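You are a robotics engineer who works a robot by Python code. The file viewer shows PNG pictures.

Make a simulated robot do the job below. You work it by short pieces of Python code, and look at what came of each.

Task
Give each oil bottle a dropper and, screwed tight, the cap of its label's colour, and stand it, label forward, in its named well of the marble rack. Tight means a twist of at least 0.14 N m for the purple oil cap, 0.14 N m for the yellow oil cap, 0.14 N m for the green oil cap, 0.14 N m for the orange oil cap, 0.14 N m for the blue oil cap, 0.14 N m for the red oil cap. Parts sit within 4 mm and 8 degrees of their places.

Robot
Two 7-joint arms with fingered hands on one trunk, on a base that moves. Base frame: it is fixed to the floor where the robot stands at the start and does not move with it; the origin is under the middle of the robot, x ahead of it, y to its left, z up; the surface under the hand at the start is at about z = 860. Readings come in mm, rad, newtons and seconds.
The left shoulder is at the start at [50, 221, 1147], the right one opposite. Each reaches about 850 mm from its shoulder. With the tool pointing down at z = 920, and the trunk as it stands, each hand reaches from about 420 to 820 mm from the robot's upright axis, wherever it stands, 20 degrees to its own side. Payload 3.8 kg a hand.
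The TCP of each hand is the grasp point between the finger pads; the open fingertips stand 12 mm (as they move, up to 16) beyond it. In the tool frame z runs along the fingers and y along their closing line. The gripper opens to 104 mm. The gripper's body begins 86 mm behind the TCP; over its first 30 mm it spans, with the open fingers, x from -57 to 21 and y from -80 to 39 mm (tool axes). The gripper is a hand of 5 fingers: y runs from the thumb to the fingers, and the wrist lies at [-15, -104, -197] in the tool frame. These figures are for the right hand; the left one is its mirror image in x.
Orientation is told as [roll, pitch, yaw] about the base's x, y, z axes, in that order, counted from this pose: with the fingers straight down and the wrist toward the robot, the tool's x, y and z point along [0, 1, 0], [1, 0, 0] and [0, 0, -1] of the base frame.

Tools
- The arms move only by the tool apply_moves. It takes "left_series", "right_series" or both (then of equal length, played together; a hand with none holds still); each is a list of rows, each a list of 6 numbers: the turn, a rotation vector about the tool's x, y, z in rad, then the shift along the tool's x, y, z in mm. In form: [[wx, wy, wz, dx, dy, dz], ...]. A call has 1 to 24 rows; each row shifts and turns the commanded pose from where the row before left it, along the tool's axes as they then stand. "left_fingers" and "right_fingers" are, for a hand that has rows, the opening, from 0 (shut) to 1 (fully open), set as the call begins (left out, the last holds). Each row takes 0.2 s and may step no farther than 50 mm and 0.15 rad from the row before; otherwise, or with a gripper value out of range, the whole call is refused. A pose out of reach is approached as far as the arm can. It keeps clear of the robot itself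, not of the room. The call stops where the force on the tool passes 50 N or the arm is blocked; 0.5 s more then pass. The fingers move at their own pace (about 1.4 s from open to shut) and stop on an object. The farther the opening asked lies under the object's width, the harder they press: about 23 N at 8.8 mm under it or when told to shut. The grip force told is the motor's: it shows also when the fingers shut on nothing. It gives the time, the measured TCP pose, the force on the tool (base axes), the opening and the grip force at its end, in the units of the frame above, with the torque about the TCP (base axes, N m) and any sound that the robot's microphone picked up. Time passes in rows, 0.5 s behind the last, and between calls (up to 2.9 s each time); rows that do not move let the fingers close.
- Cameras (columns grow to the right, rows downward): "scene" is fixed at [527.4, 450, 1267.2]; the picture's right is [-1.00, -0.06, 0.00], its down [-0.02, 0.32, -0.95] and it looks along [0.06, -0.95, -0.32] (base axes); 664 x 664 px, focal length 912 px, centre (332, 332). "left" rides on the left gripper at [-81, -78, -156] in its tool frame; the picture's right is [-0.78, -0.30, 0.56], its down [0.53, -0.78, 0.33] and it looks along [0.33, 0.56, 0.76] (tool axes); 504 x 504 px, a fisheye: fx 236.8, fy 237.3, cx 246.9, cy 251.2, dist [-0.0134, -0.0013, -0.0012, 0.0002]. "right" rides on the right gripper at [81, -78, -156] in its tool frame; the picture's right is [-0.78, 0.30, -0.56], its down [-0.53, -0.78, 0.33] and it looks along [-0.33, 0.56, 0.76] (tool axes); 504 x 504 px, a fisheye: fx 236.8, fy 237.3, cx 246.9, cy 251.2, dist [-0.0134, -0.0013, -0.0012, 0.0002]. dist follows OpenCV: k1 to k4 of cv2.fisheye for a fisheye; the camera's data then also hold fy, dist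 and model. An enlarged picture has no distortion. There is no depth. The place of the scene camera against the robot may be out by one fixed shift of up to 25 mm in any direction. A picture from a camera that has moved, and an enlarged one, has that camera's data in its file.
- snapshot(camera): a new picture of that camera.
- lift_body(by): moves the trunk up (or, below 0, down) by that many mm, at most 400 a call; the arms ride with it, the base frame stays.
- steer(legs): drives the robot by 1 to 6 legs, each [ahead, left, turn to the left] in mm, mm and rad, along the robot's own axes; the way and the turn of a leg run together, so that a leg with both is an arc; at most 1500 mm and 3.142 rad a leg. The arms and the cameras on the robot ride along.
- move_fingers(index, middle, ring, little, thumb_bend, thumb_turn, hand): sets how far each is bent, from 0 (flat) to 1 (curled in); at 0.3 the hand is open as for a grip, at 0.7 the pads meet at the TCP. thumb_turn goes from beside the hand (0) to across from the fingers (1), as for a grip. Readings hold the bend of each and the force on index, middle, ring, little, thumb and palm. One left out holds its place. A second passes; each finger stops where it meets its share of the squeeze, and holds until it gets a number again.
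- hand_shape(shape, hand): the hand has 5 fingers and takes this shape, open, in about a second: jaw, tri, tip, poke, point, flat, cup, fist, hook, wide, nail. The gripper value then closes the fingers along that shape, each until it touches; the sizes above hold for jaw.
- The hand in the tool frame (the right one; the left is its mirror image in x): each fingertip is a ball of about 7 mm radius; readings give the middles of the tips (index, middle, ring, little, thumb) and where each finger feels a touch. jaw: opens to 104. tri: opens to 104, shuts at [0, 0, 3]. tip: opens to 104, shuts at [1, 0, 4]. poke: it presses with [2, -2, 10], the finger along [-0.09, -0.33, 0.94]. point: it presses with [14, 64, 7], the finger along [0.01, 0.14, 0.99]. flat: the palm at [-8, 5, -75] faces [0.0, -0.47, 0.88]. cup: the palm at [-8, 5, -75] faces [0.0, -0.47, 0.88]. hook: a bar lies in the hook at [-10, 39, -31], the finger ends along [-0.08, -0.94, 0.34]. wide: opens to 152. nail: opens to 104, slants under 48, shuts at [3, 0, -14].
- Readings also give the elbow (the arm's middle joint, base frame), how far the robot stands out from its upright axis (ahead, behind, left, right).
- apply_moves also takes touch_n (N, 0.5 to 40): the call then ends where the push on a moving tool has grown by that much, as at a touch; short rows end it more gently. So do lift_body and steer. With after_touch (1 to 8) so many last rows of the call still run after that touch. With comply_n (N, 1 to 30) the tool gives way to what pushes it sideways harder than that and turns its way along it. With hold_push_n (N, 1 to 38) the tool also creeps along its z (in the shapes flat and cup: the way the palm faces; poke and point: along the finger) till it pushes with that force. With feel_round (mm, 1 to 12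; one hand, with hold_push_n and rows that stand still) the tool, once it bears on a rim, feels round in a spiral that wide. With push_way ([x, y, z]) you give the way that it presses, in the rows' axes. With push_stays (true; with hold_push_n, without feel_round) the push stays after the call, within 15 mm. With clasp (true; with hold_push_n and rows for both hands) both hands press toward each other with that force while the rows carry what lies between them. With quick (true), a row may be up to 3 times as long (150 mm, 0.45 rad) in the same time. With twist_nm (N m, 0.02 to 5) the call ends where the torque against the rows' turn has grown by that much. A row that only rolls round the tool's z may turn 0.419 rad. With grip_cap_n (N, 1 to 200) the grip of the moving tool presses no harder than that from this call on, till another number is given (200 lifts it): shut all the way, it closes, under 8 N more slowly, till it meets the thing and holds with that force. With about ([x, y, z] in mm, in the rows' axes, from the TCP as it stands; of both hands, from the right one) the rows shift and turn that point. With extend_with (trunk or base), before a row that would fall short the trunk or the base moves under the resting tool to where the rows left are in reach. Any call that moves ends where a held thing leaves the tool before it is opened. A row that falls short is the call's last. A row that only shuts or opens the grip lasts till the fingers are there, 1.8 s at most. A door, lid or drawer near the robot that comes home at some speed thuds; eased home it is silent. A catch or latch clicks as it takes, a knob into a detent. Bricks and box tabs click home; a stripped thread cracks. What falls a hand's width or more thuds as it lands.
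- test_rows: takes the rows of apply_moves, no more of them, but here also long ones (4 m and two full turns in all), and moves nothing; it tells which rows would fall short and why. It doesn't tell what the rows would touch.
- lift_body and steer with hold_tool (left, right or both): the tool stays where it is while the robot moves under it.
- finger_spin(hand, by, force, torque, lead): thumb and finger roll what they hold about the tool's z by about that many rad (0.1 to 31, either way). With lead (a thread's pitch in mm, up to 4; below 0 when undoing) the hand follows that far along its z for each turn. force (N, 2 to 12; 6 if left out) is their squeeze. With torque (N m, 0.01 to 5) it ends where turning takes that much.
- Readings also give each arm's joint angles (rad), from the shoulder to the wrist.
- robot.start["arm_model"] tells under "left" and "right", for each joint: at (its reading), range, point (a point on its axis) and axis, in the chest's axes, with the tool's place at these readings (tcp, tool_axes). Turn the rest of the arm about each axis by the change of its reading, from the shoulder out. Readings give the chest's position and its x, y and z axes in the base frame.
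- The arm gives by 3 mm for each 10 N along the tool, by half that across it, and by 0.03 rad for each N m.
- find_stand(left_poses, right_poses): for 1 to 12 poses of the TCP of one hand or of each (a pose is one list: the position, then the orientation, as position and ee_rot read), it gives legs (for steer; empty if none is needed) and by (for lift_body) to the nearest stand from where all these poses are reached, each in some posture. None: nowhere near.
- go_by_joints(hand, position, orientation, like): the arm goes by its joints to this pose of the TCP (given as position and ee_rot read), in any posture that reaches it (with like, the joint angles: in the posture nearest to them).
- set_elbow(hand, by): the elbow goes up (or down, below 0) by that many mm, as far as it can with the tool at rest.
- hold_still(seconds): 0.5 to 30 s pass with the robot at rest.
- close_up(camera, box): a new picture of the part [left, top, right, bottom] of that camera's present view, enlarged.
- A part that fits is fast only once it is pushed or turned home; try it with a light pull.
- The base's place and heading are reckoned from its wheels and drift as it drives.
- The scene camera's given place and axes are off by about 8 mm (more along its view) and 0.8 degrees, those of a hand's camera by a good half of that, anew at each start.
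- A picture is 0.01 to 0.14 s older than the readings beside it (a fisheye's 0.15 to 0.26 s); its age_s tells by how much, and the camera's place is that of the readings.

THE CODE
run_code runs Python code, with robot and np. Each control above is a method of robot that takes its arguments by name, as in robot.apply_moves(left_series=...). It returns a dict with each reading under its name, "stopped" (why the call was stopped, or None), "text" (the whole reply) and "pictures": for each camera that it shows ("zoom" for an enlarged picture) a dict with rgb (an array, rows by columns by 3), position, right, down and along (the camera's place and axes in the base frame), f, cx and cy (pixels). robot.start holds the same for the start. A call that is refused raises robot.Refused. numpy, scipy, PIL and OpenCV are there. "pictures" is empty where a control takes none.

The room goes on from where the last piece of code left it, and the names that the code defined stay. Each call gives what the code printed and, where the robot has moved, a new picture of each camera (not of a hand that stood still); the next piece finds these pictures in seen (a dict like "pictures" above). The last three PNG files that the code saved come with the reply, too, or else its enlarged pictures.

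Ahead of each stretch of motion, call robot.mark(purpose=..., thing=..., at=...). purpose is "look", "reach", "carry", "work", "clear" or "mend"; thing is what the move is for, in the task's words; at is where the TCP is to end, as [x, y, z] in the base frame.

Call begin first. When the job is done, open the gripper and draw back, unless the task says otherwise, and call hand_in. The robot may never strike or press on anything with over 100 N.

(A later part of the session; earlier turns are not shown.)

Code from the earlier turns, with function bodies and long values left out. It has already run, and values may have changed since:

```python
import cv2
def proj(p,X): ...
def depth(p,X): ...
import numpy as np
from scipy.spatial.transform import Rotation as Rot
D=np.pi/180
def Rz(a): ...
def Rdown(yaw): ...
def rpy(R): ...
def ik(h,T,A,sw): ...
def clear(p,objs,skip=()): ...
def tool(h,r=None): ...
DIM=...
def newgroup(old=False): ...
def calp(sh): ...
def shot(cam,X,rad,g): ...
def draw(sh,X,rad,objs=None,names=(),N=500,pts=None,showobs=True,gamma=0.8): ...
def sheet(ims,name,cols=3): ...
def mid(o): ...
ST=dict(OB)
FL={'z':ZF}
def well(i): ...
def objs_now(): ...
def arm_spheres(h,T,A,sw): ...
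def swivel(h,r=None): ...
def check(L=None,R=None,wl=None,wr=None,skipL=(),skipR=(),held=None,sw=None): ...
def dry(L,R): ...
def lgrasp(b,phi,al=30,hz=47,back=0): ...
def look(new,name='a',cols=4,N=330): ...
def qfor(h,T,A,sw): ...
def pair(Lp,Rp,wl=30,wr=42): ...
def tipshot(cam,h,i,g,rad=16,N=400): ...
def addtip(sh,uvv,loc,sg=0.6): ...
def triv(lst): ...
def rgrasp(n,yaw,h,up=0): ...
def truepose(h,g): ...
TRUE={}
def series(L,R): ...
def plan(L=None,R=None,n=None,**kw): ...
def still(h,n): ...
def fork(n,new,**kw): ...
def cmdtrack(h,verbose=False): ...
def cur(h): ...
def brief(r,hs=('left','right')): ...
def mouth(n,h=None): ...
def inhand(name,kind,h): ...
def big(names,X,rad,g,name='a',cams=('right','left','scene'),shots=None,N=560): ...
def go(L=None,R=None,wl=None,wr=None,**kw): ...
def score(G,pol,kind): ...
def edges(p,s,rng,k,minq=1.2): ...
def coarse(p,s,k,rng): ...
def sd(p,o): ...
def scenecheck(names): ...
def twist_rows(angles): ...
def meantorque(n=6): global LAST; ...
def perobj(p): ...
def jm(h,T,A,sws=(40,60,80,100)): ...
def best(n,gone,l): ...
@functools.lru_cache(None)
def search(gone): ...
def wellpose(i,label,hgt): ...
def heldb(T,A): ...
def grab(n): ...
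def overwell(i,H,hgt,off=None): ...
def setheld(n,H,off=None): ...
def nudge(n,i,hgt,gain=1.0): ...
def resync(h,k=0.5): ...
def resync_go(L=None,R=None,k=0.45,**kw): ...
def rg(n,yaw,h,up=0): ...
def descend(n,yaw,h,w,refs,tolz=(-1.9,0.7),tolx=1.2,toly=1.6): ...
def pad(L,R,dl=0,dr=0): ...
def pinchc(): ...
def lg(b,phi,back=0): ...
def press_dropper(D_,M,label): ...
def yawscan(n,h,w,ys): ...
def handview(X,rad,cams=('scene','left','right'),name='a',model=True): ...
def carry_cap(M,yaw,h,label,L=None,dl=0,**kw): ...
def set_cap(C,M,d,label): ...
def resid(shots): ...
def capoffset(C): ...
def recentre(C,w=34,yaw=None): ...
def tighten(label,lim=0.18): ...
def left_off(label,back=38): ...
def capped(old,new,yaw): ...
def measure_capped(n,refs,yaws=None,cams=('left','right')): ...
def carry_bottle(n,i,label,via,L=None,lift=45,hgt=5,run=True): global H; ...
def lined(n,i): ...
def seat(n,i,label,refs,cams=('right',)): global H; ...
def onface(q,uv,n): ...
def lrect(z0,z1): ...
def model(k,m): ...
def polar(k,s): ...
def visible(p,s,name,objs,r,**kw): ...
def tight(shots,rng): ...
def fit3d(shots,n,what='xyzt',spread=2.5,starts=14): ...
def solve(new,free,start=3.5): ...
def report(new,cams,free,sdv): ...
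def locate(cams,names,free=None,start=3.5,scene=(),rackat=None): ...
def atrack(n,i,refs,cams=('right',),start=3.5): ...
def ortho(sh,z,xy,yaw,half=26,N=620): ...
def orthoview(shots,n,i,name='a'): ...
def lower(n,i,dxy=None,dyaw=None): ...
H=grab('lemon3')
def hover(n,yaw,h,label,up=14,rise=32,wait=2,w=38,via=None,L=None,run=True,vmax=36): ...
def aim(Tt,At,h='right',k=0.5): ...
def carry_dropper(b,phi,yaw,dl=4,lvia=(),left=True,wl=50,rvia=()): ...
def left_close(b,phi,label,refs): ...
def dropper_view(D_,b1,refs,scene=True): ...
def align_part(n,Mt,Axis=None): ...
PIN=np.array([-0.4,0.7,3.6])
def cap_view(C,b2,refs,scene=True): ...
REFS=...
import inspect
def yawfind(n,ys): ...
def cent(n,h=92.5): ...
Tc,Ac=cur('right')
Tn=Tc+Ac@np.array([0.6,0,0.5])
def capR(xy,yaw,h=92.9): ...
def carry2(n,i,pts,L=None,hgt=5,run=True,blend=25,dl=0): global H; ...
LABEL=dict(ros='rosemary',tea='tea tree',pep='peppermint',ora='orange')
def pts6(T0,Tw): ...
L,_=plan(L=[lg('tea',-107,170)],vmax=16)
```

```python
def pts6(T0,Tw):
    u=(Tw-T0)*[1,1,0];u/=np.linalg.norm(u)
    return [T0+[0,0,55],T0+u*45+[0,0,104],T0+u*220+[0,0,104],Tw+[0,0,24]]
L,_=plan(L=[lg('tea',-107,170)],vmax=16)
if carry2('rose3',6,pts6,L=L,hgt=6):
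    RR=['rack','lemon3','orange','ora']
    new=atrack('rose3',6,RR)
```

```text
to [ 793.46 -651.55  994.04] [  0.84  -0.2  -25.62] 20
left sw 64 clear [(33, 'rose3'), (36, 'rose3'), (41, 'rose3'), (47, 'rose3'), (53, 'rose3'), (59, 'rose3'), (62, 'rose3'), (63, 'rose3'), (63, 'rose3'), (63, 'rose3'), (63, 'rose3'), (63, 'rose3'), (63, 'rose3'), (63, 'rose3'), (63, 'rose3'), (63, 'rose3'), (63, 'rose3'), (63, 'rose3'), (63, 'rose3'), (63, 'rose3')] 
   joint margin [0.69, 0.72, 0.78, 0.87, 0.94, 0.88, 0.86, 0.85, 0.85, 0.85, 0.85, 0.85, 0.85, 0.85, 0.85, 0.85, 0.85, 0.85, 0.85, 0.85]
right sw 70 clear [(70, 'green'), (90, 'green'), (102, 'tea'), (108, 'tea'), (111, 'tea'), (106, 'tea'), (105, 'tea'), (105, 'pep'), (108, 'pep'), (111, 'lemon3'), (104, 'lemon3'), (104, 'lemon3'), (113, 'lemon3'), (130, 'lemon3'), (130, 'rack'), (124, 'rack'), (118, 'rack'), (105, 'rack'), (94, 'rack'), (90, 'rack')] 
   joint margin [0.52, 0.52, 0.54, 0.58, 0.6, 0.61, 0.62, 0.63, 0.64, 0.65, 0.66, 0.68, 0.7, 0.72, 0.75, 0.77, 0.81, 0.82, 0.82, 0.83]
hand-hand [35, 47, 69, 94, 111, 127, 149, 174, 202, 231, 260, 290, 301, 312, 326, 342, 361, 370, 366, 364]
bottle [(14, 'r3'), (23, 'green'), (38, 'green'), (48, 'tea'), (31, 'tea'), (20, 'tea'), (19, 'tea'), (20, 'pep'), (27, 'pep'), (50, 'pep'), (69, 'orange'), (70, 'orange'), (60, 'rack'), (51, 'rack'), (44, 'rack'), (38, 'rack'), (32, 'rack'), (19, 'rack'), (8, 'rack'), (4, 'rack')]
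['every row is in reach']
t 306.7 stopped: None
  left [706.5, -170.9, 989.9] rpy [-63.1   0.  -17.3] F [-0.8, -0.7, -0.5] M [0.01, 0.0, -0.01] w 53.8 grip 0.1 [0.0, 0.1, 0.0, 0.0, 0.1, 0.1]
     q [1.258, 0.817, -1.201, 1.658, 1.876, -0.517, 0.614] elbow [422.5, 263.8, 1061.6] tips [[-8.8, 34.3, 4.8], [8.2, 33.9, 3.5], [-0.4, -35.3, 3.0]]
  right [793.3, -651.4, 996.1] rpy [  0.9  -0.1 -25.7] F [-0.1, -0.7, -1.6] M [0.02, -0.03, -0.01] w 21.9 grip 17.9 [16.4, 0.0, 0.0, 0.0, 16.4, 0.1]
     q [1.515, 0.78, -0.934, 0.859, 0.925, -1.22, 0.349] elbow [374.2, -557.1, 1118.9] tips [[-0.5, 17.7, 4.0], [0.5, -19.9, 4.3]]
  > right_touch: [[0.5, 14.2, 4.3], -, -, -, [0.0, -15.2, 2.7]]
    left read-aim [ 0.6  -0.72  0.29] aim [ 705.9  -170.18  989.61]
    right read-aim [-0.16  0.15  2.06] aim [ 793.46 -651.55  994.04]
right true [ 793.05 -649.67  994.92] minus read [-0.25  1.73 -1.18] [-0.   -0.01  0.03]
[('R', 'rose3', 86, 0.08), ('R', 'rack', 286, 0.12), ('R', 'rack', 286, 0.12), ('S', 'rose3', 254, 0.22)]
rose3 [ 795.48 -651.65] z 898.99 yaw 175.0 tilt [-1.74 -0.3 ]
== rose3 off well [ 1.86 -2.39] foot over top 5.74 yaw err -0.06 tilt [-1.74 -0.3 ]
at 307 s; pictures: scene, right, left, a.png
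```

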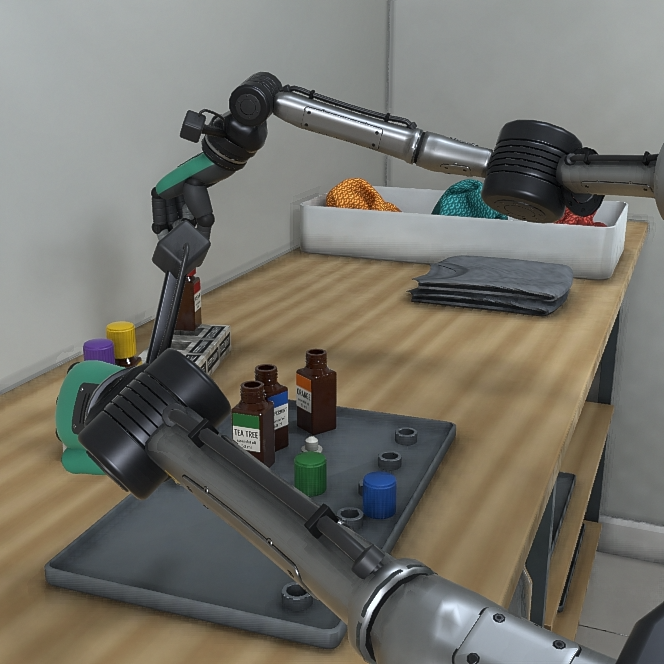

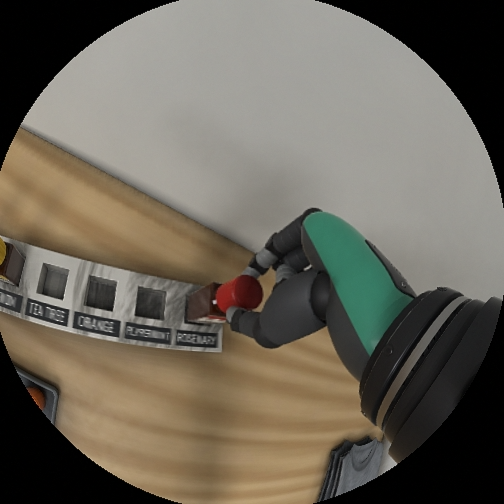

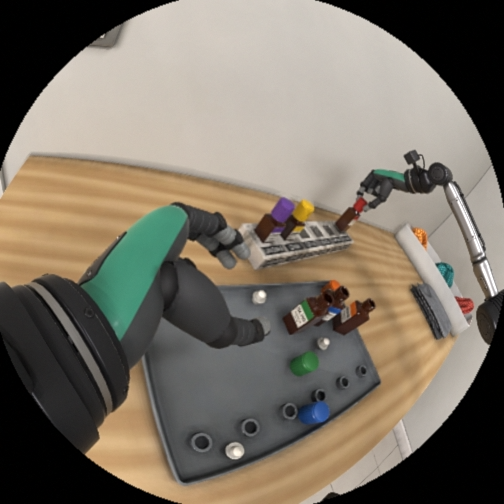

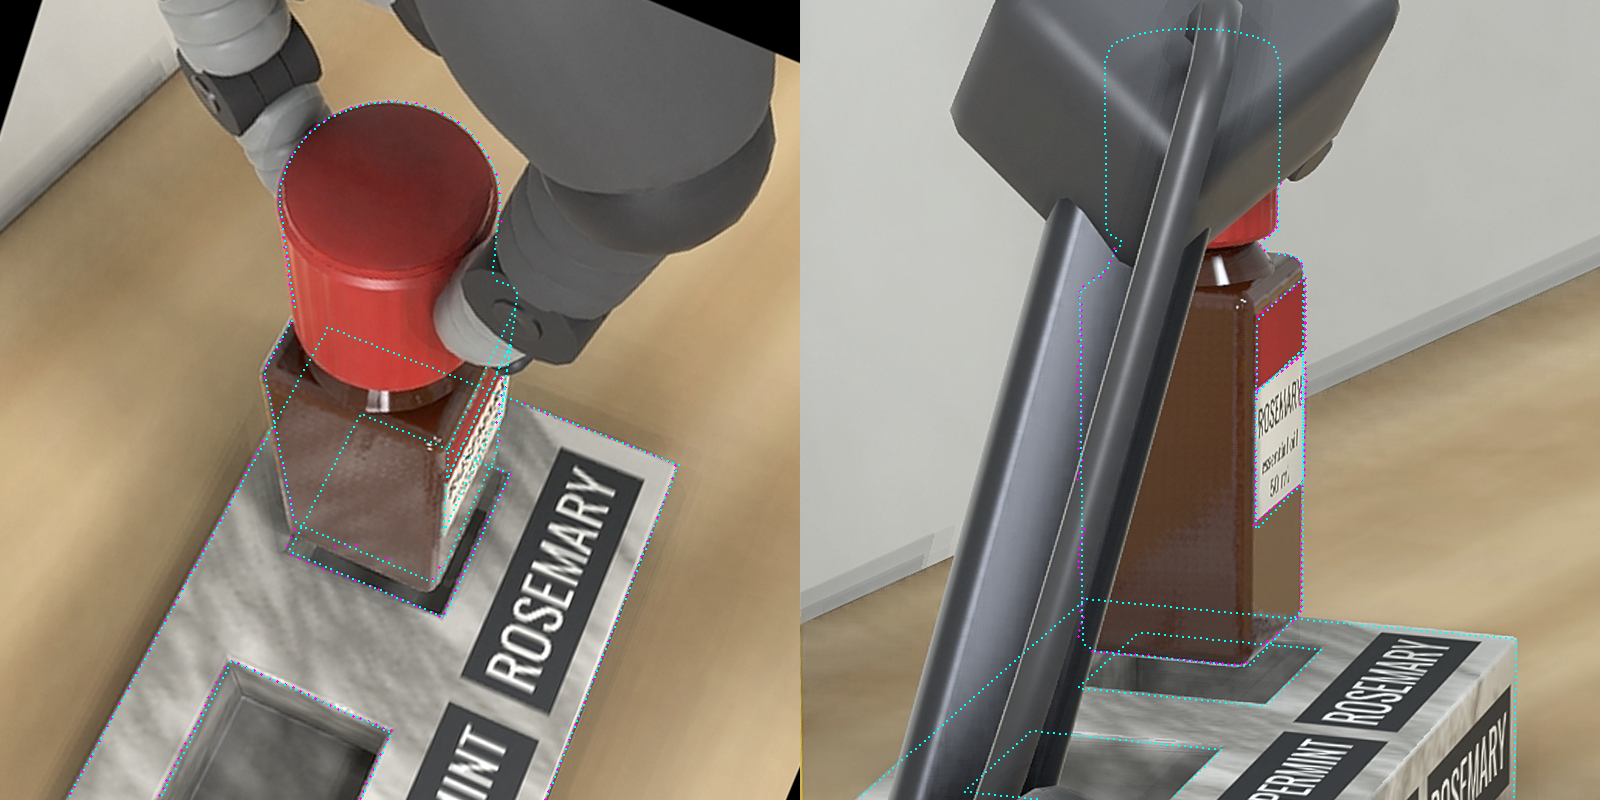

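```python
setheld('rose3',H,TRUE['right'][0]-tool('right')[0]);print('rigid',ST['rose3']['xy']-well(6),ST['rose3'])
def wtrack(n,i,refs,cams=('right','left'),scene=(),start=3):
    new=locate(list(cams),[n]+refs,free={n:'xyzt'},scene=scene,start=start,rackat=[np.r_[well(i),893],np.r_[well(i-2 if i>3 else i+2),893]])
    o=ST[n];print('==',n,'off well',o['xy']-well(i),'foot over top',round(o['z']-ST['rack']['z']-DIM['k_h'],2),'yaw err',round(o['yaw']-ST['rack']['yaw']-180,2),'tilt',o['tilt']/D)
    big([n,'rack'],mid(o)-[0,0,12],70,new[0]['g'],shots=new,cams=cams,N=800);return new
try:
    new=wtrack('rose3',6,['rack','lemon3','ora','green'])
except Exception as e:
    import traceback;traceback.print_exc()
import dis
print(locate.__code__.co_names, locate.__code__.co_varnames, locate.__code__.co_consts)
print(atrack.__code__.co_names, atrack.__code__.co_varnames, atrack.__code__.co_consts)
```

```text
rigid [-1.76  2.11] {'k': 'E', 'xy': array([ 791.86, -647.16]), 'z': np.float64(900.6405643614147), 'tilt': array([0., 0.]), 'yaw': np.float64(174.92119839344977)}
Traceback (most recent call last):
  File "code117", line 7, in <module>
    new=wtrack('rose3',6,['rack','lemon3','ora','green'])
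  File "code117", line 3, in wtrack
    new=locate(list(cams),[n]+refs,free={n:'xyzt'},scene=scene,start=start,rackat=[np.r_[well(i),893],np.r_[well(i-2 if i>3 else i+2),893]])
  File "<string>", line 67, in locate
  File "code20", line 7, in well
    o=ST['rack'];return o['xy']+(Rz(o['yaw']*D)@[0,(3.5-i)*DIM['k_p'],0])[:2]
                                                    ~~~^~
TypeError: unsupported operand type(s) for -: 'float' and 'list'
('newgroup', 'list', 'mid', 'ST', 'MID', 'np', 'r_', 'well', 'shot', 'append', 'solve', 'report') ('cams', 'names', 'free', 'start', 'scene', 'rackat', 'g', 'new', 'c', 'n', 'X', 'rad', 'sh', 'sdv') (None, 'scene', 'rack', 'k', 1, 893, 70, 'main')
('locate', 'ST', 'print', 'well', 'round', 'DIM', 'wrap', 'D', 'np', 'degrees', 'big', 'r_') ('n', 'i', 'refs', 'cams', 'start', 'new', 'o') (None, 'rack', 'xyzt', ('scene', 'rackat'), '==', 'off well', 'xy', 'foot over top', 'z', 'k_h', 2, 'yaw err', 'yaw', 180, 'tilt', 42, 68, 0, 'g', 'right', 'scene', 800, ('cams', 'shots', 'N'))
at 307 s; pictures: 1466_zoom.png
```

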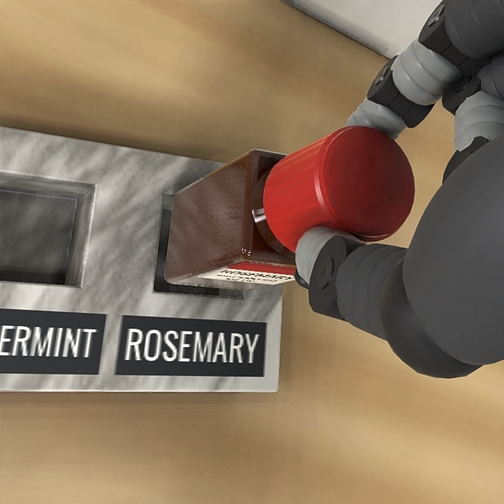

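```python
def wtrack(n,i,refs,cams=('right','left'),scene=(),start=3):
    new=locate(list(cams),[n]+refs,free={n:'xyzt'},scene=scene,start=start,rackat=i)
    o=ST[n];print('==',n,'off well',o['xy']-well(i),'foot over top',round(o['z']-ST['rack']['z']-DIM['k_h'],2),'yaw err',round(o['yaw']-ST['rack']['yaw']-180,2),'tilt',o['tilt']/D)
    big([n,'rack'],mid(o)-[0,0,12],70,new[0]['g'],shots=new,cams=cams,N=800);return new
ST['rose3']['xy']=well(6)+[0.,0.];ST['rose3']['z']=899.5
new=wtrack('rose3',6,['rack','lemon3','ora','green'])
```

```text
right true [ 793.11 -649.66  995.06] minus read [-0.19  1.74 -1.04] [0.02 0.02 0.04]
left true [ 707.77 -171.03  990.05] minus read [ 1.27 -0.13  0.15] [-0.06 -0.04 -0.03]
[('R', 'rose3', 111, 0.11), ('R', 'rack', 269, 0.11), ('L', 'rose3', 132, 0.5), ('L', 'rack', 239, 0.2), ('L', 'lemon3', 145, 0.22), ('L', 'ora', 195, 0.21), ('L', 'green', 83, 0.07)]
rose3 [ 791.73 -644.71] z 900.52 yaw 174.3 tilt [1.79 1.76]
== rose3 off well [-1.88  4.55] foot over top 7.27 yaw err -0.78 tilt [1.79 1.76]
at 307 s; pictures: a.png
```

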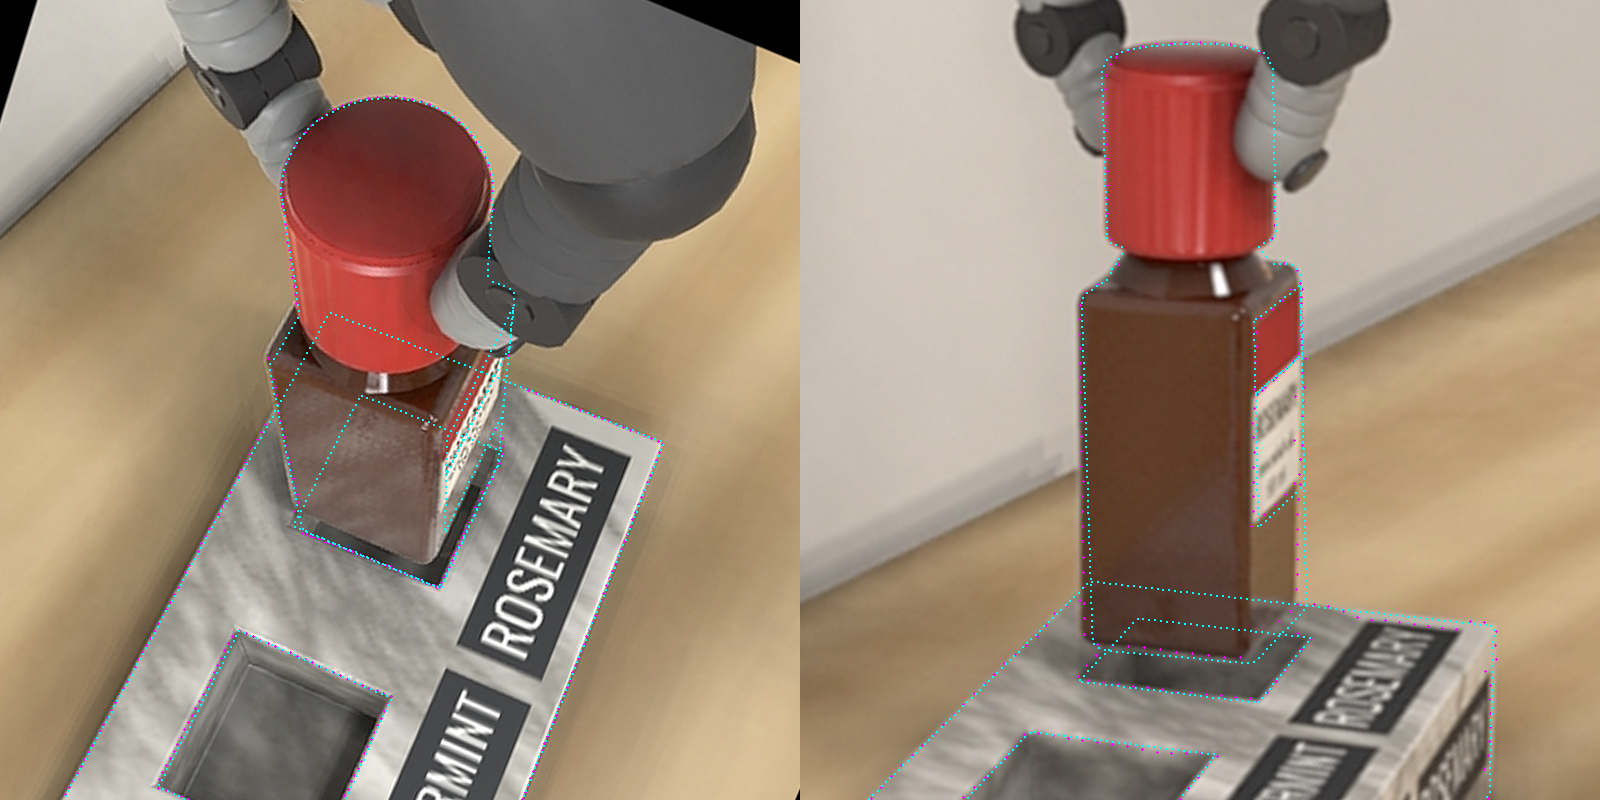

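```python
ST['rose3'].update(xy=well(6)+[0.4,0.4],z=900.7,tilt=np.zeros(2),yaw=175.)
new=wtrack('rose3',6,['rack','lemon3','ora','green'],start=1.0)
orthoview(new,'rose3',6,'b')
```

```text
right true [ 792.86 -652.86  994.71] minus read [-0.44 -1.46 -1.39] [-0.04  0.04 -0.01]
left true [ 707.69 -171.06  990.06] minus read [ 1.19 -0.16  0.16] [-0.05 -0.06 -0.02]
[('R', 'rose3', 88, 0.1), ('R', 'rack', 239, 0.11), ('L', 'rose3', 135, 0.35), ('L', 'rack', 240, 0.21), ('L', 'lemon3', 145, 0.21), ('L', 'ora', 196, 0.22), ('L', 'green', 83, 0.06)]
rose3 [ 794.58 -648.37] z 899.68 yaw 175.3 tilt [ 1.8 -0. ]
== rose3 off well [0.96 0.89] foot over top 6.43 yaw err 0.22 tilt [ 1.8 -0. ]
at 307 s; pictures: a.png, b.png
```

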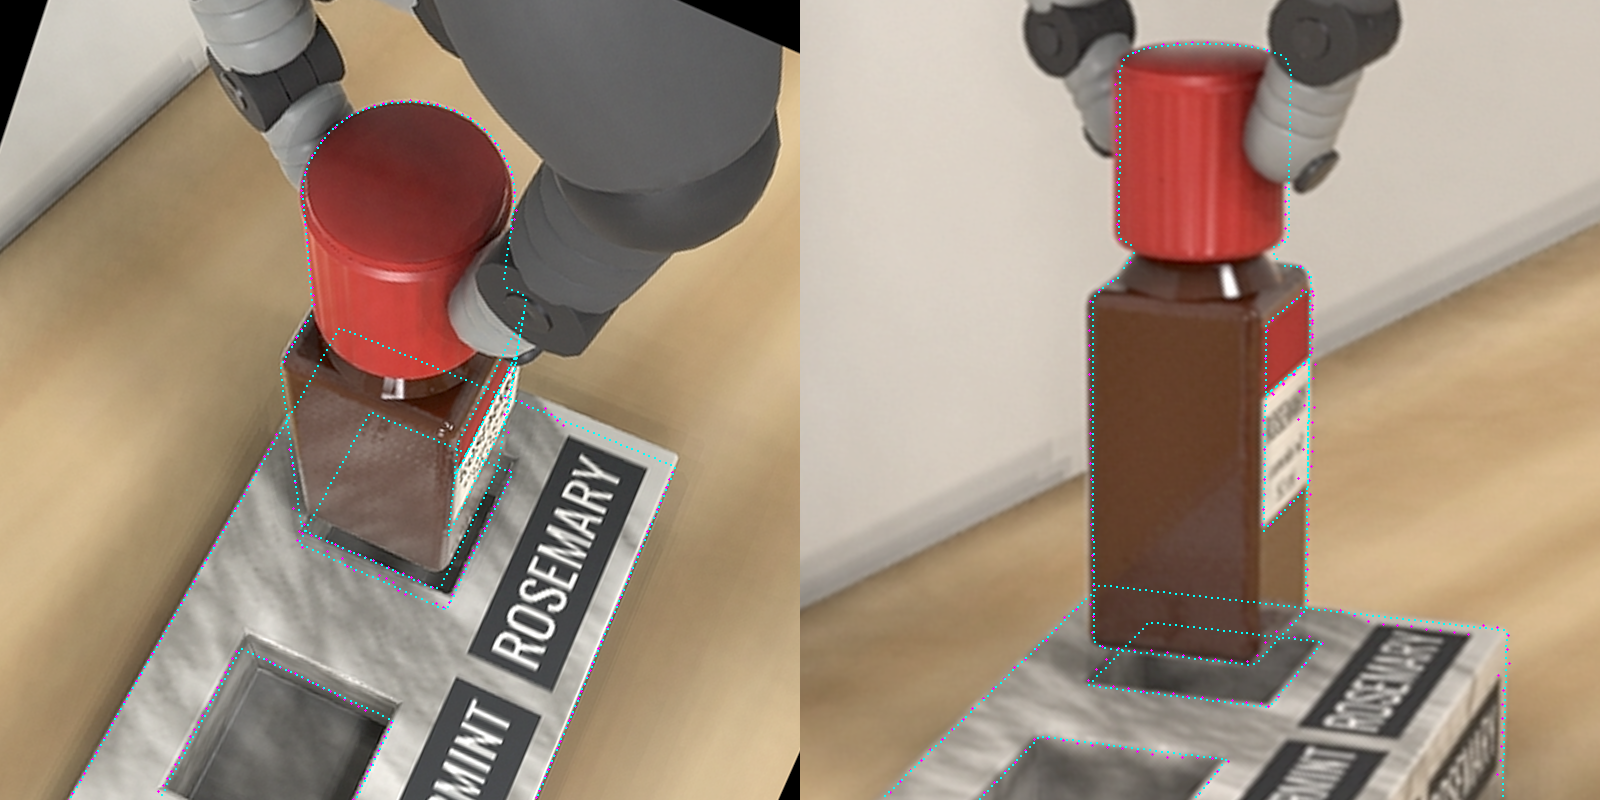

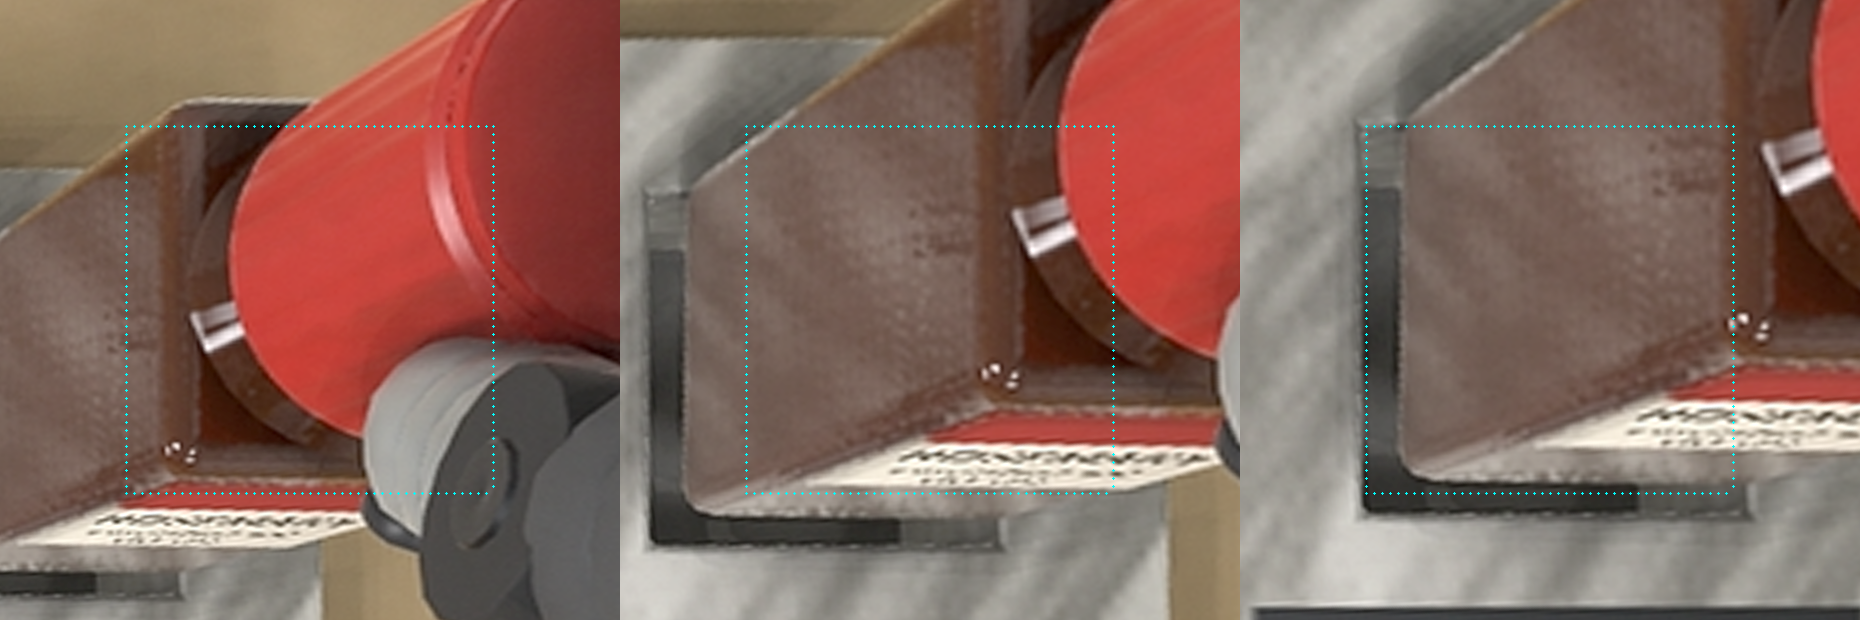

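```python
new=locate(['right'],['rack'],start=4.5,rackat=6)
ST['rose3'].update(xy=well(6)+[0.7,0.4],z=900.2,tilt=np.zeros(2),yaw=175.)
H=grab('rose3');off=TRUE['right'][0]-tool('right')[0]
robot.mark(purpose='carry',thing='rosemary oil bottle into its well',at=(cur('right')[0]-[0,0,30]).round().tolist())
d=lower('rose3',6,np.array([-0.6,-0.3]),0.);setheld('rose3',H,off)
new=wtrack('rose3',6,['rack','lemon3','ora','green'],start=3.5)
```

```text
right true [ 793.13 -649.7   994.98] minus read [-0.17  1.7  -1.12] [0.02 0.04 0.04]
[('R', 'rack', 285, 0.12)]
t 309.6 stopped: stopped in row 12 (right hand): the force on the tool changed by as much as was asked; the commanded pose now lies on the row's line, as far along as the tool got
  right [794.1, -652.0, 966.1] rpy [  0.9  -0.1 -25.7] F [0.4, -0.1, -1.1] M [-0.01, 0.02, 0.0] w 21.9 grip 18.2 [16.6, 0.0, 0.1, 0.0, 16.8, 0.0]
     q [1.47, 0.798, -0.969, 0.876, 0.948, -1.161, 0.374] elbow [369.2, -563.9, 1108.7] tips [[-0.5, 17.7, 4.0], [-0.1, -18.7, 3.2]]
  > right_touch: [[0.6, 14.0, 4.4], -, -, -, [0.4, -15.4, 2.4]]
  > stopped in row 12 (right hand): the force on the tool changed by as much as was asked; the commanded pose now lies on the row's line, as far along as the tool got
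    right read-aim [ 1.35 -0.25 -0.43] aim [ 792.75 -651.75  966.53]
depth in well 23.052014349705154
right true [ 795.04 -651.28  964.08] minus read [ 0.94  0.72 -2.02] [ 0.   -0.06  0.11]
left true [ 708.01 -171.13  989.19] minus read [ 1.51 -0.23 -0.61] [-0.05 -0.01  0.02]
[('R', 'rose3', 75, 0.07), ('R', 'rack', 264, 0.12), ('L', 'rose3', 106, 0.27), ('L', 'rack', 231, 0.16), ('L', 'lemon3', 147, 0.23), ('L', 'ora', 199, 0.22), ('L', 'green', 83, 0.06)]
rose3 [ 793.17 -649.58] z 870.7 yaw 172.7 tilt [-0.96  1.08]
== rose3 off well [-0.45 -0.31] foot over top -22.55 yaw err -2.29 tilt [-0.96  1.08]
at 310 s; pictures: scene, right, a.png
```

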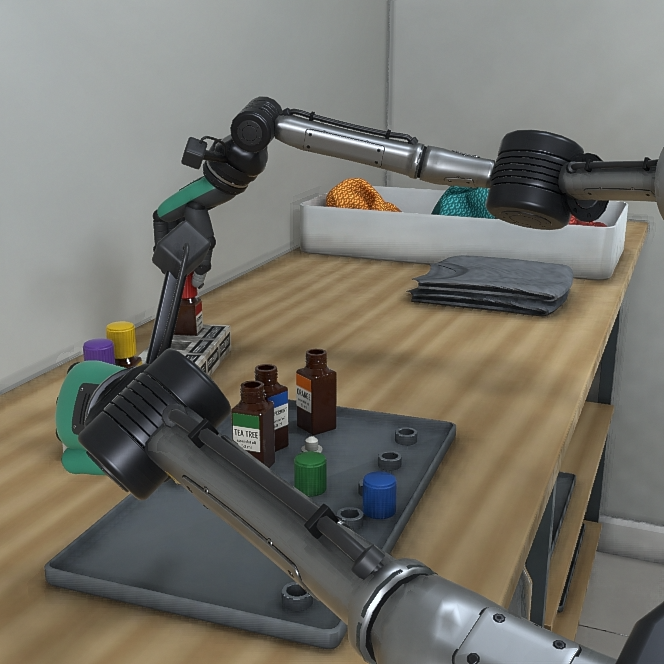

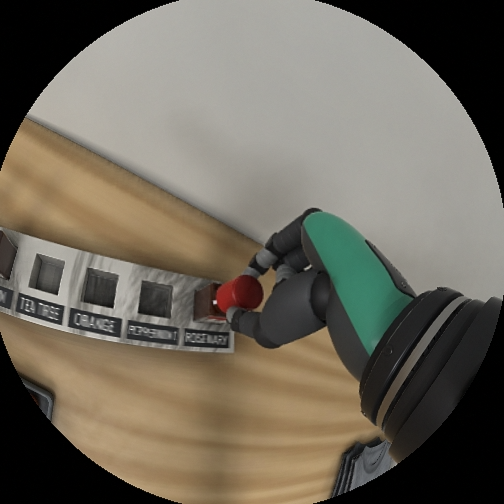

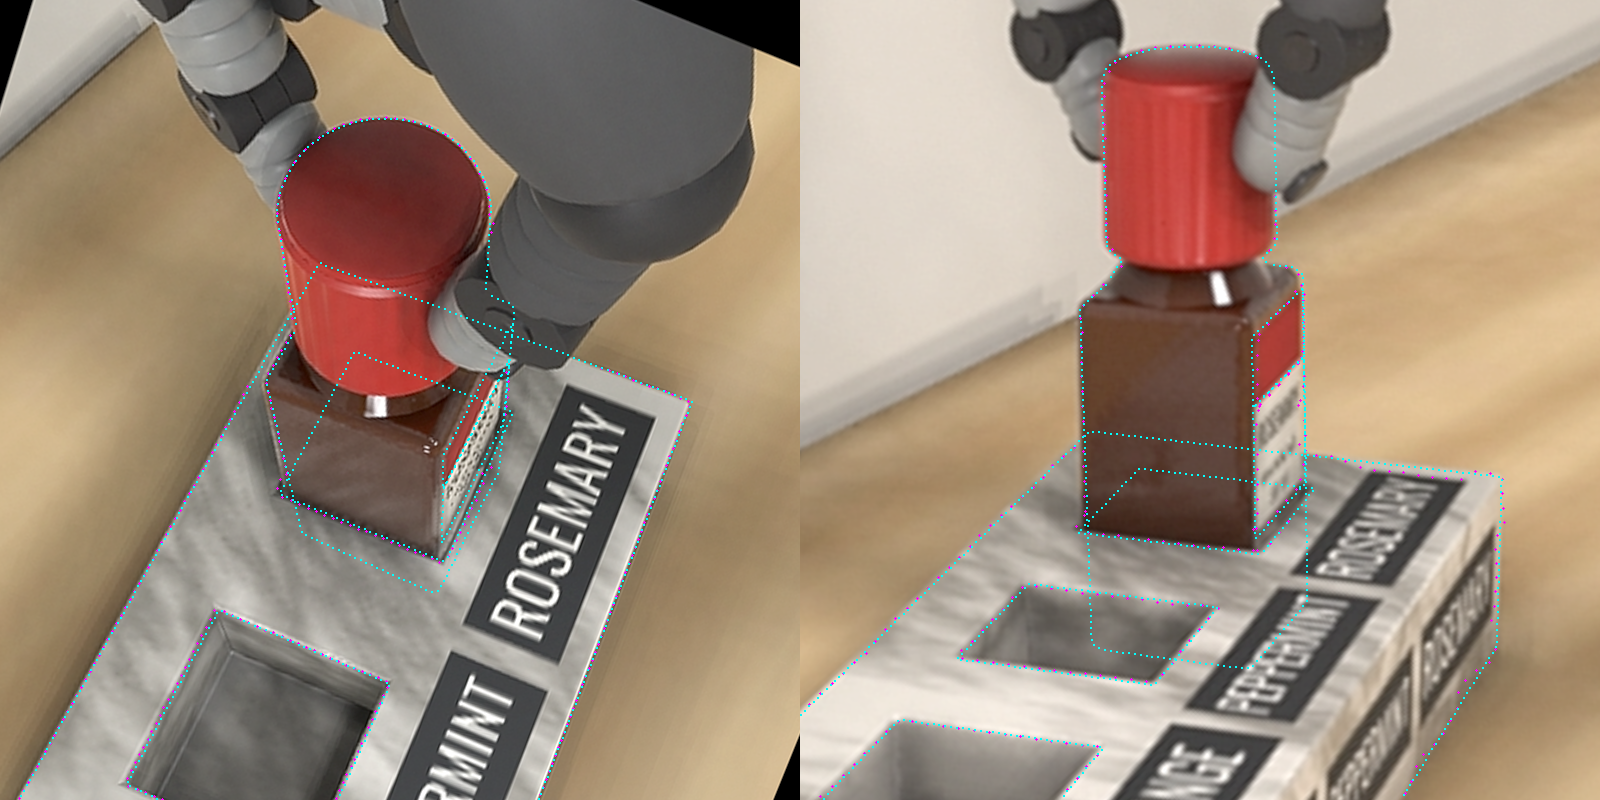

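```python
ST['rose3'].update(xy=well(6).copy(),z=870.2,tilt=np.zeros(2),yaw=174.)
yawscan('d5',19,38,range(-20,11,5));yawscan('d5',19,26,range(-20,11,5))
hover('d5',-8,19,'dropper for the tea tree oil bottle',up=14,rise=34,wait=2,w=38,run=False)
```

```text
d5 [(-20, 14, 'tea', 114, 27, 0.73), (-15, 17, 'tea', 114, 29, 0.79), (-10, 20, 'tea', 115, 33, 0.78), (-5, 17, 'tea', 116, 38, 0.78), (0, 14, 'tea', 117, 44, 0.78), (5, 11, 'tea', 119, 51, 0.83), (10, 8, 'tea', 120, 58, 0.83)]
d5 [(-20, 14, 'tea', 116, 27, 0.73), (-15, 17, 'tea', 117, 29, 0.79), (-10, 20, 'tea', 117, 33, 0.78), (-5, 17, 'tea', 118, 38, 0.78), (0, 14, 'tea', 119, 44, 0.78), (5, 11, 'tea', 121, 51, 0.83), (10, 8, 'tea', 122, 58, 0.83)]
19
right sw 60 clear [(4, 'rose3'), (4, 'rose3'), (4, 'rose3'), (14, 'rose3'), (22, 'rose3'), (48, 'rose3'), (71, 'rose3'), (82, 'lemon3'), (52, 'lemon3'), (31, 'lemon3'), (29, 'lemon3'), (41, 'lav3'), (46, 'lav3'), (51, 'tea'), (41, 'tea'), (28, 'tea'), (22, 'tea'), (15, 'd5'), (13, 'd5')] 
   joint margin [0.84, 0.84, 0.83, 0.78, 0.72, 0.67, 0.63, 0.59, 0.54, 0.5, 0.47, 0.43, 0.39, 0.36, 0.38, 0.44, 0.49, 0.51, 0.51]
hand-hand [354, 354, 358, 358, 330, 300, 272, 245, 220, 198, 179, 164, 134, 103, 88, 78, 60, 50, 47]
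at 310 s; pictures: none, as the robot has not moved
```

```python
if hover('d5',-8,19,'dropper for the tea tree oil bottle',up=14,rise=36,wait=2,w=39):
    REFS=['tea','pep','green','d6','lav3']
    new=locate(['right'],['d5']+REFS);look(new);print('err',TRUE['right'][0]-rgrasp('d5',-8,19,14)[0])
```

```text
19
right sw 60 clear [(5, 'rose3'), (5, 'rose3'), (5, 'rose3'), (15, 'rose3'), (23, 'rose3'), (48, 'rose3'), (72, 'rose3'), (83, 'lemon3'), (53, 'lemon3'), (32, 'lemon3'), (30, 'lemon3'), (42, 'lav3'), (47, 'lav3'), (52, 'tea'), (41, 'tea'), (28, 'tea'), (22, 'tea'), (15, 'd5'), (13, 'd5')] 
   joint margin [0.84, 0.84, 0.83, 0.78, 0.72, 0.67, 0.63, 0.58, 0.54, 0.5, 0.46, 0.43, 0.39, 0.36, 0.38, 0.44, 0.49, 0.51, 0.51]
hand-hand [354, 354, 358, 360, 332, 302, 274, 247, 222, 199, 180, 164, 133, 103, 88, 78, 60, 50, 47]
['every row is in reach']
t 314.5 stopped: None
  right [721.7, -282.1, 902.0] rpy [-0.2 -0.1 -7.8] F [-1.1, 0.2, -0.7] M [0.02, 0.0, 0.03] w 39.6 grip 0.1 [0.1, 0.0, 0.0, 0.1, 0.0, 0.0]
     q [1.255, 0.613, -1.134, 1.712, 0.665, -1.426, 1.018] elbow [391.7, -516.7, 1042.9] tips [[0.0, 26.6, 3.8], [-0.2, -28.0, 3.0]]
    right read-aim [-0.3   0.61 -0.17] aim [ 722.   -282.71  902.17]
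right true [ 723.45 -281.98  905.16] minus read [1.75 0.12 3.16] [0.1  0.07 0.24]
[('R', 'd5', 75, 0.06), ('R', 'tea', 134, 0.28), ('R', 'pep', 164, 0.3), ('R', 'green', 113, 0.07), ('R', 'd6', 56, 0.08), ('R', 'lav3', 19, 0.1)]
err [0.25 0.73 3.49]
at 315 s; pictures: scene, right, a.png
```

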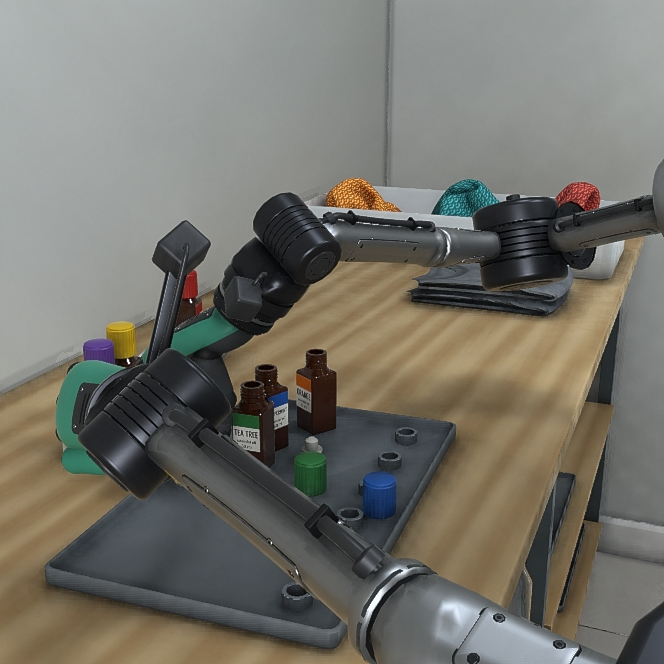

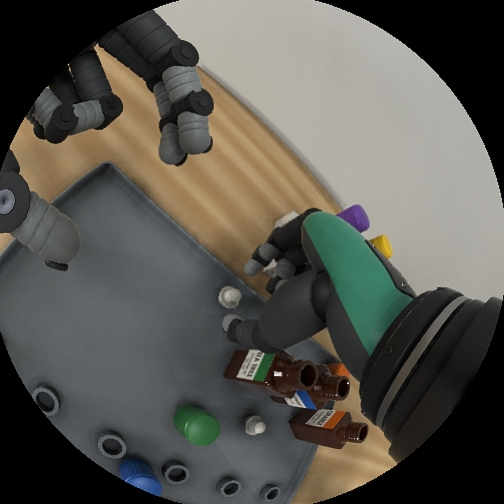

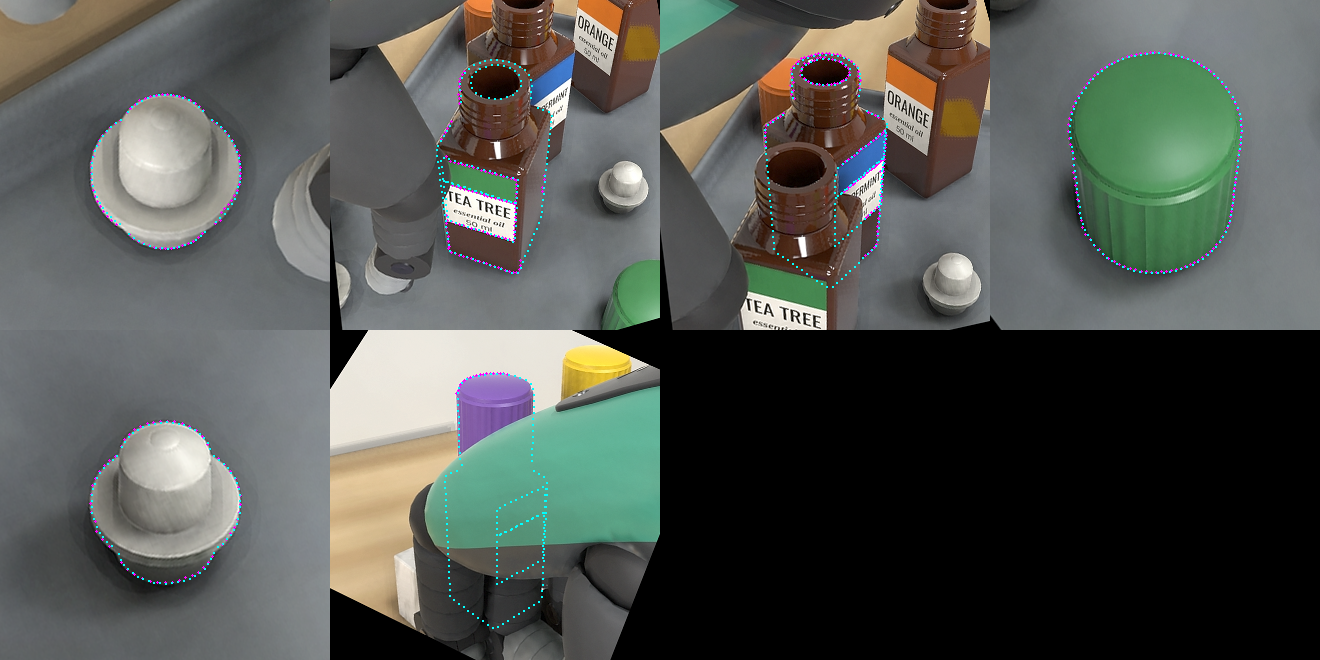

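```python
print(objs_now().keys(),FL)
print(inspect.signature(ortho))
g=new[0]['g'];sh=shot('right',np.array([735,-280,872.]),60,g)
def orth(sh,z,c,yaw,half=50,ppm=7):
    p=calp(sh);N=int(2*half*ppm);u=(np.arange(N)-N/2)/ppm
    ex=Rz(yaw*D)[:,0];ey=Rz(yaw*D)[:,1]
    P=np.r_[c,z][None,None]-u[:,None,None]*ex-u[None,:,None]*ey
    q=proj(p,P.reshape(-1,3)).reshape(N,N,2).astype(np.float32)
    im=cv2.remap(np.ascontiguousarray(p['rgb'] if 'rgb' in p else sh['p']['rgb']),q[...,0],q[...,1],cv2.INTER_CUBIC)
    for k in range(-40,41,10):
        cv2.line(im,(0,int(N/2-k*ppm)),(25,int(N/2-k*ppm)),(255,255,0),1);cv2.putText(im,str(k),(28,int(N/2-k*ppm)+4),0,0.45,(255,255,0),1)
    return im
sheet([orth(sh,z,ST['d5']['xy'],-16.4) for z in (865.1,876.)],'a',2)
print(calp(sh)['position'])
s2=shot('scene',np.array([790,-30,870.]),45,g);sheet([draw(s2,np.array([790,-30,870.]),45,N=700)],'b',1)
```

```text
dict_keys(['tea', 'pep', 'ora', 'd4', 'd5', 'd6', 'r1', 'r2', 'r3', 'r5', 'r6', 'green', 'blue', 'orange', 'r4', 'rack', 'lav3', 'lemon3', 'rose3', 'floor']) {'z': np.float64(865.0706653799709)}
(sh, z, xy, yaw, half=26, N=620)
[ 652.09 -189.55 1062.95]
at 315 s; pictures: a.png, b.png
```

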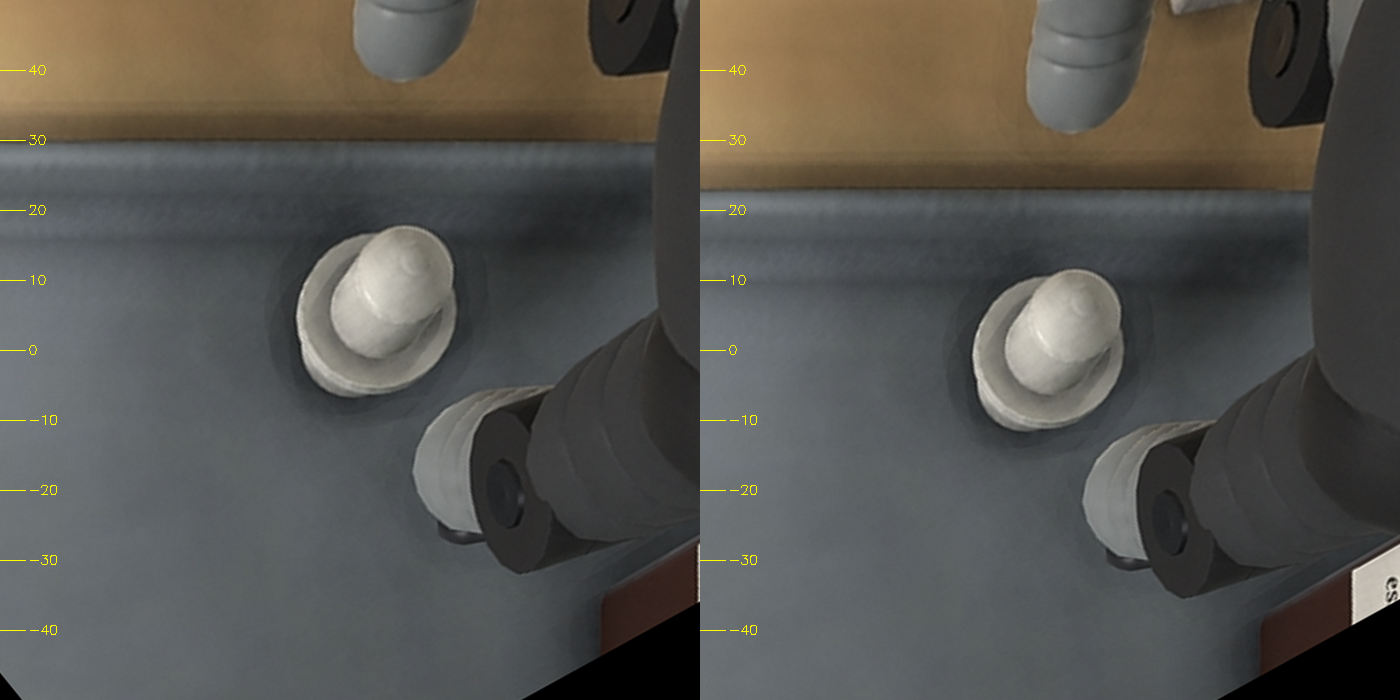

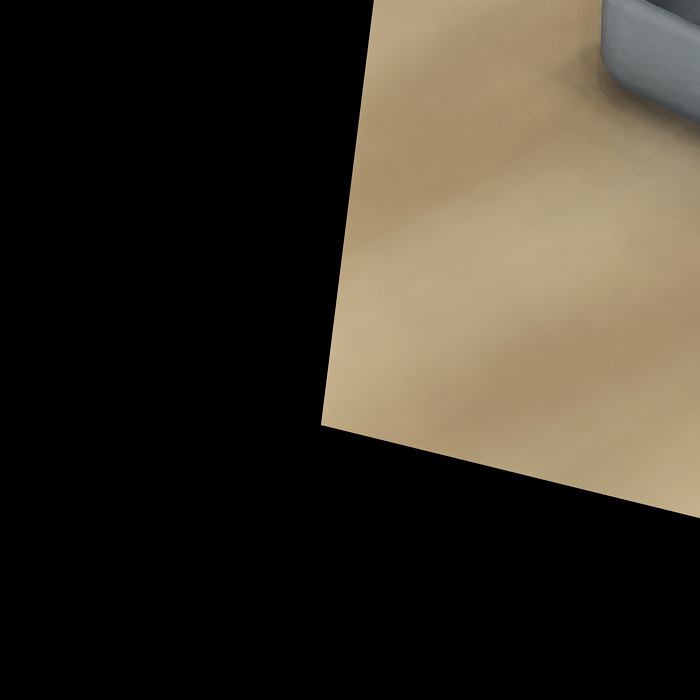

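```python
g=newgroup();X=np.array([730,-283,890.]);sl=shot('left',X,48,g)
X2=np.array([690,-52,868.]);s2=shot('scene',X2,25,g);im2=draw(s2,X2,25,N=700);v=s2['v']
sheet([draw(sl,X,48,N=700),im2],'a',2)
print(v['f']/depth(v,X2),v['along'],sl['v']['position'])
V2=v
```

```text
14.000000000000002 [ 0.22 -0.78 -0.58] [ 654.95  -45.75 1134.11]
at 315 s; pictures: a.png
```

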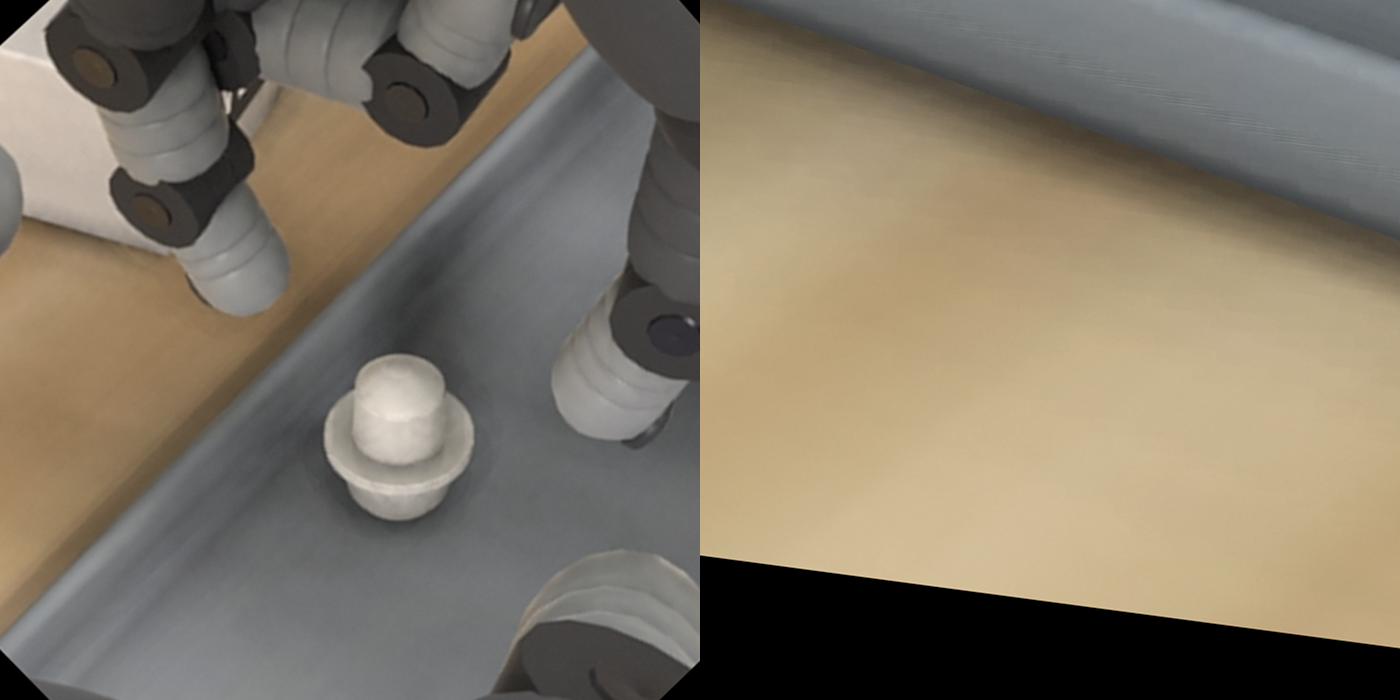

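```python
REFS=['tea','pep','green','d6','ora']
ok=descend('d5',-8,19,22,REFS);print(ok)
g=newgroup();X=np.array([726,-283,885.]);sheet([draw(shot(c,X,36,g),X,36,N=640) for c in('left','right')],'a',2)
```

```text
t 316.3 stopped: None
  right [721.3, -282.3, 884.8] rpy [-0.2 -0.2 -7.8] F [-0.5, -0.1, 0.0] M [-0.02, 0.02, -0.01] w 22.9 grip 0.0 [0.3, 0.0, 0.0, 0.1, 0.0, 0.1]
     q [1.229, 0.611, -1.147, 1.696, 0.641, -1.395, 1.023] elbow [388.0, -518.2, 1037.0] tips [[-0.6, 19.1, 3.9], [-0.2, -19.5, 3.4]]
    right read-aim [-0.49  0.59 -1.57] aim [ 721.79 -282.89  886.37]
right true [ 721.93 -283.31  885.41] minus read [ 0.63 -1.01  0.61] [ 0.19 -0.14 -0.06]
[('R', 'd5', 39, 0.21), ('R', 'tea', 136, 0.15), ('R', 'pep', 116, 0.28), ('R', 'green', 123, 0.07), ('R', 'd6', 61, 0.11), ('R', 'ora', 135, 0.3)]
error base [-1.27 -0.6  -2.26] tool [-0.77 -1.18  2.26]
False
at 316 s; pictures: scene, right, a.png
```

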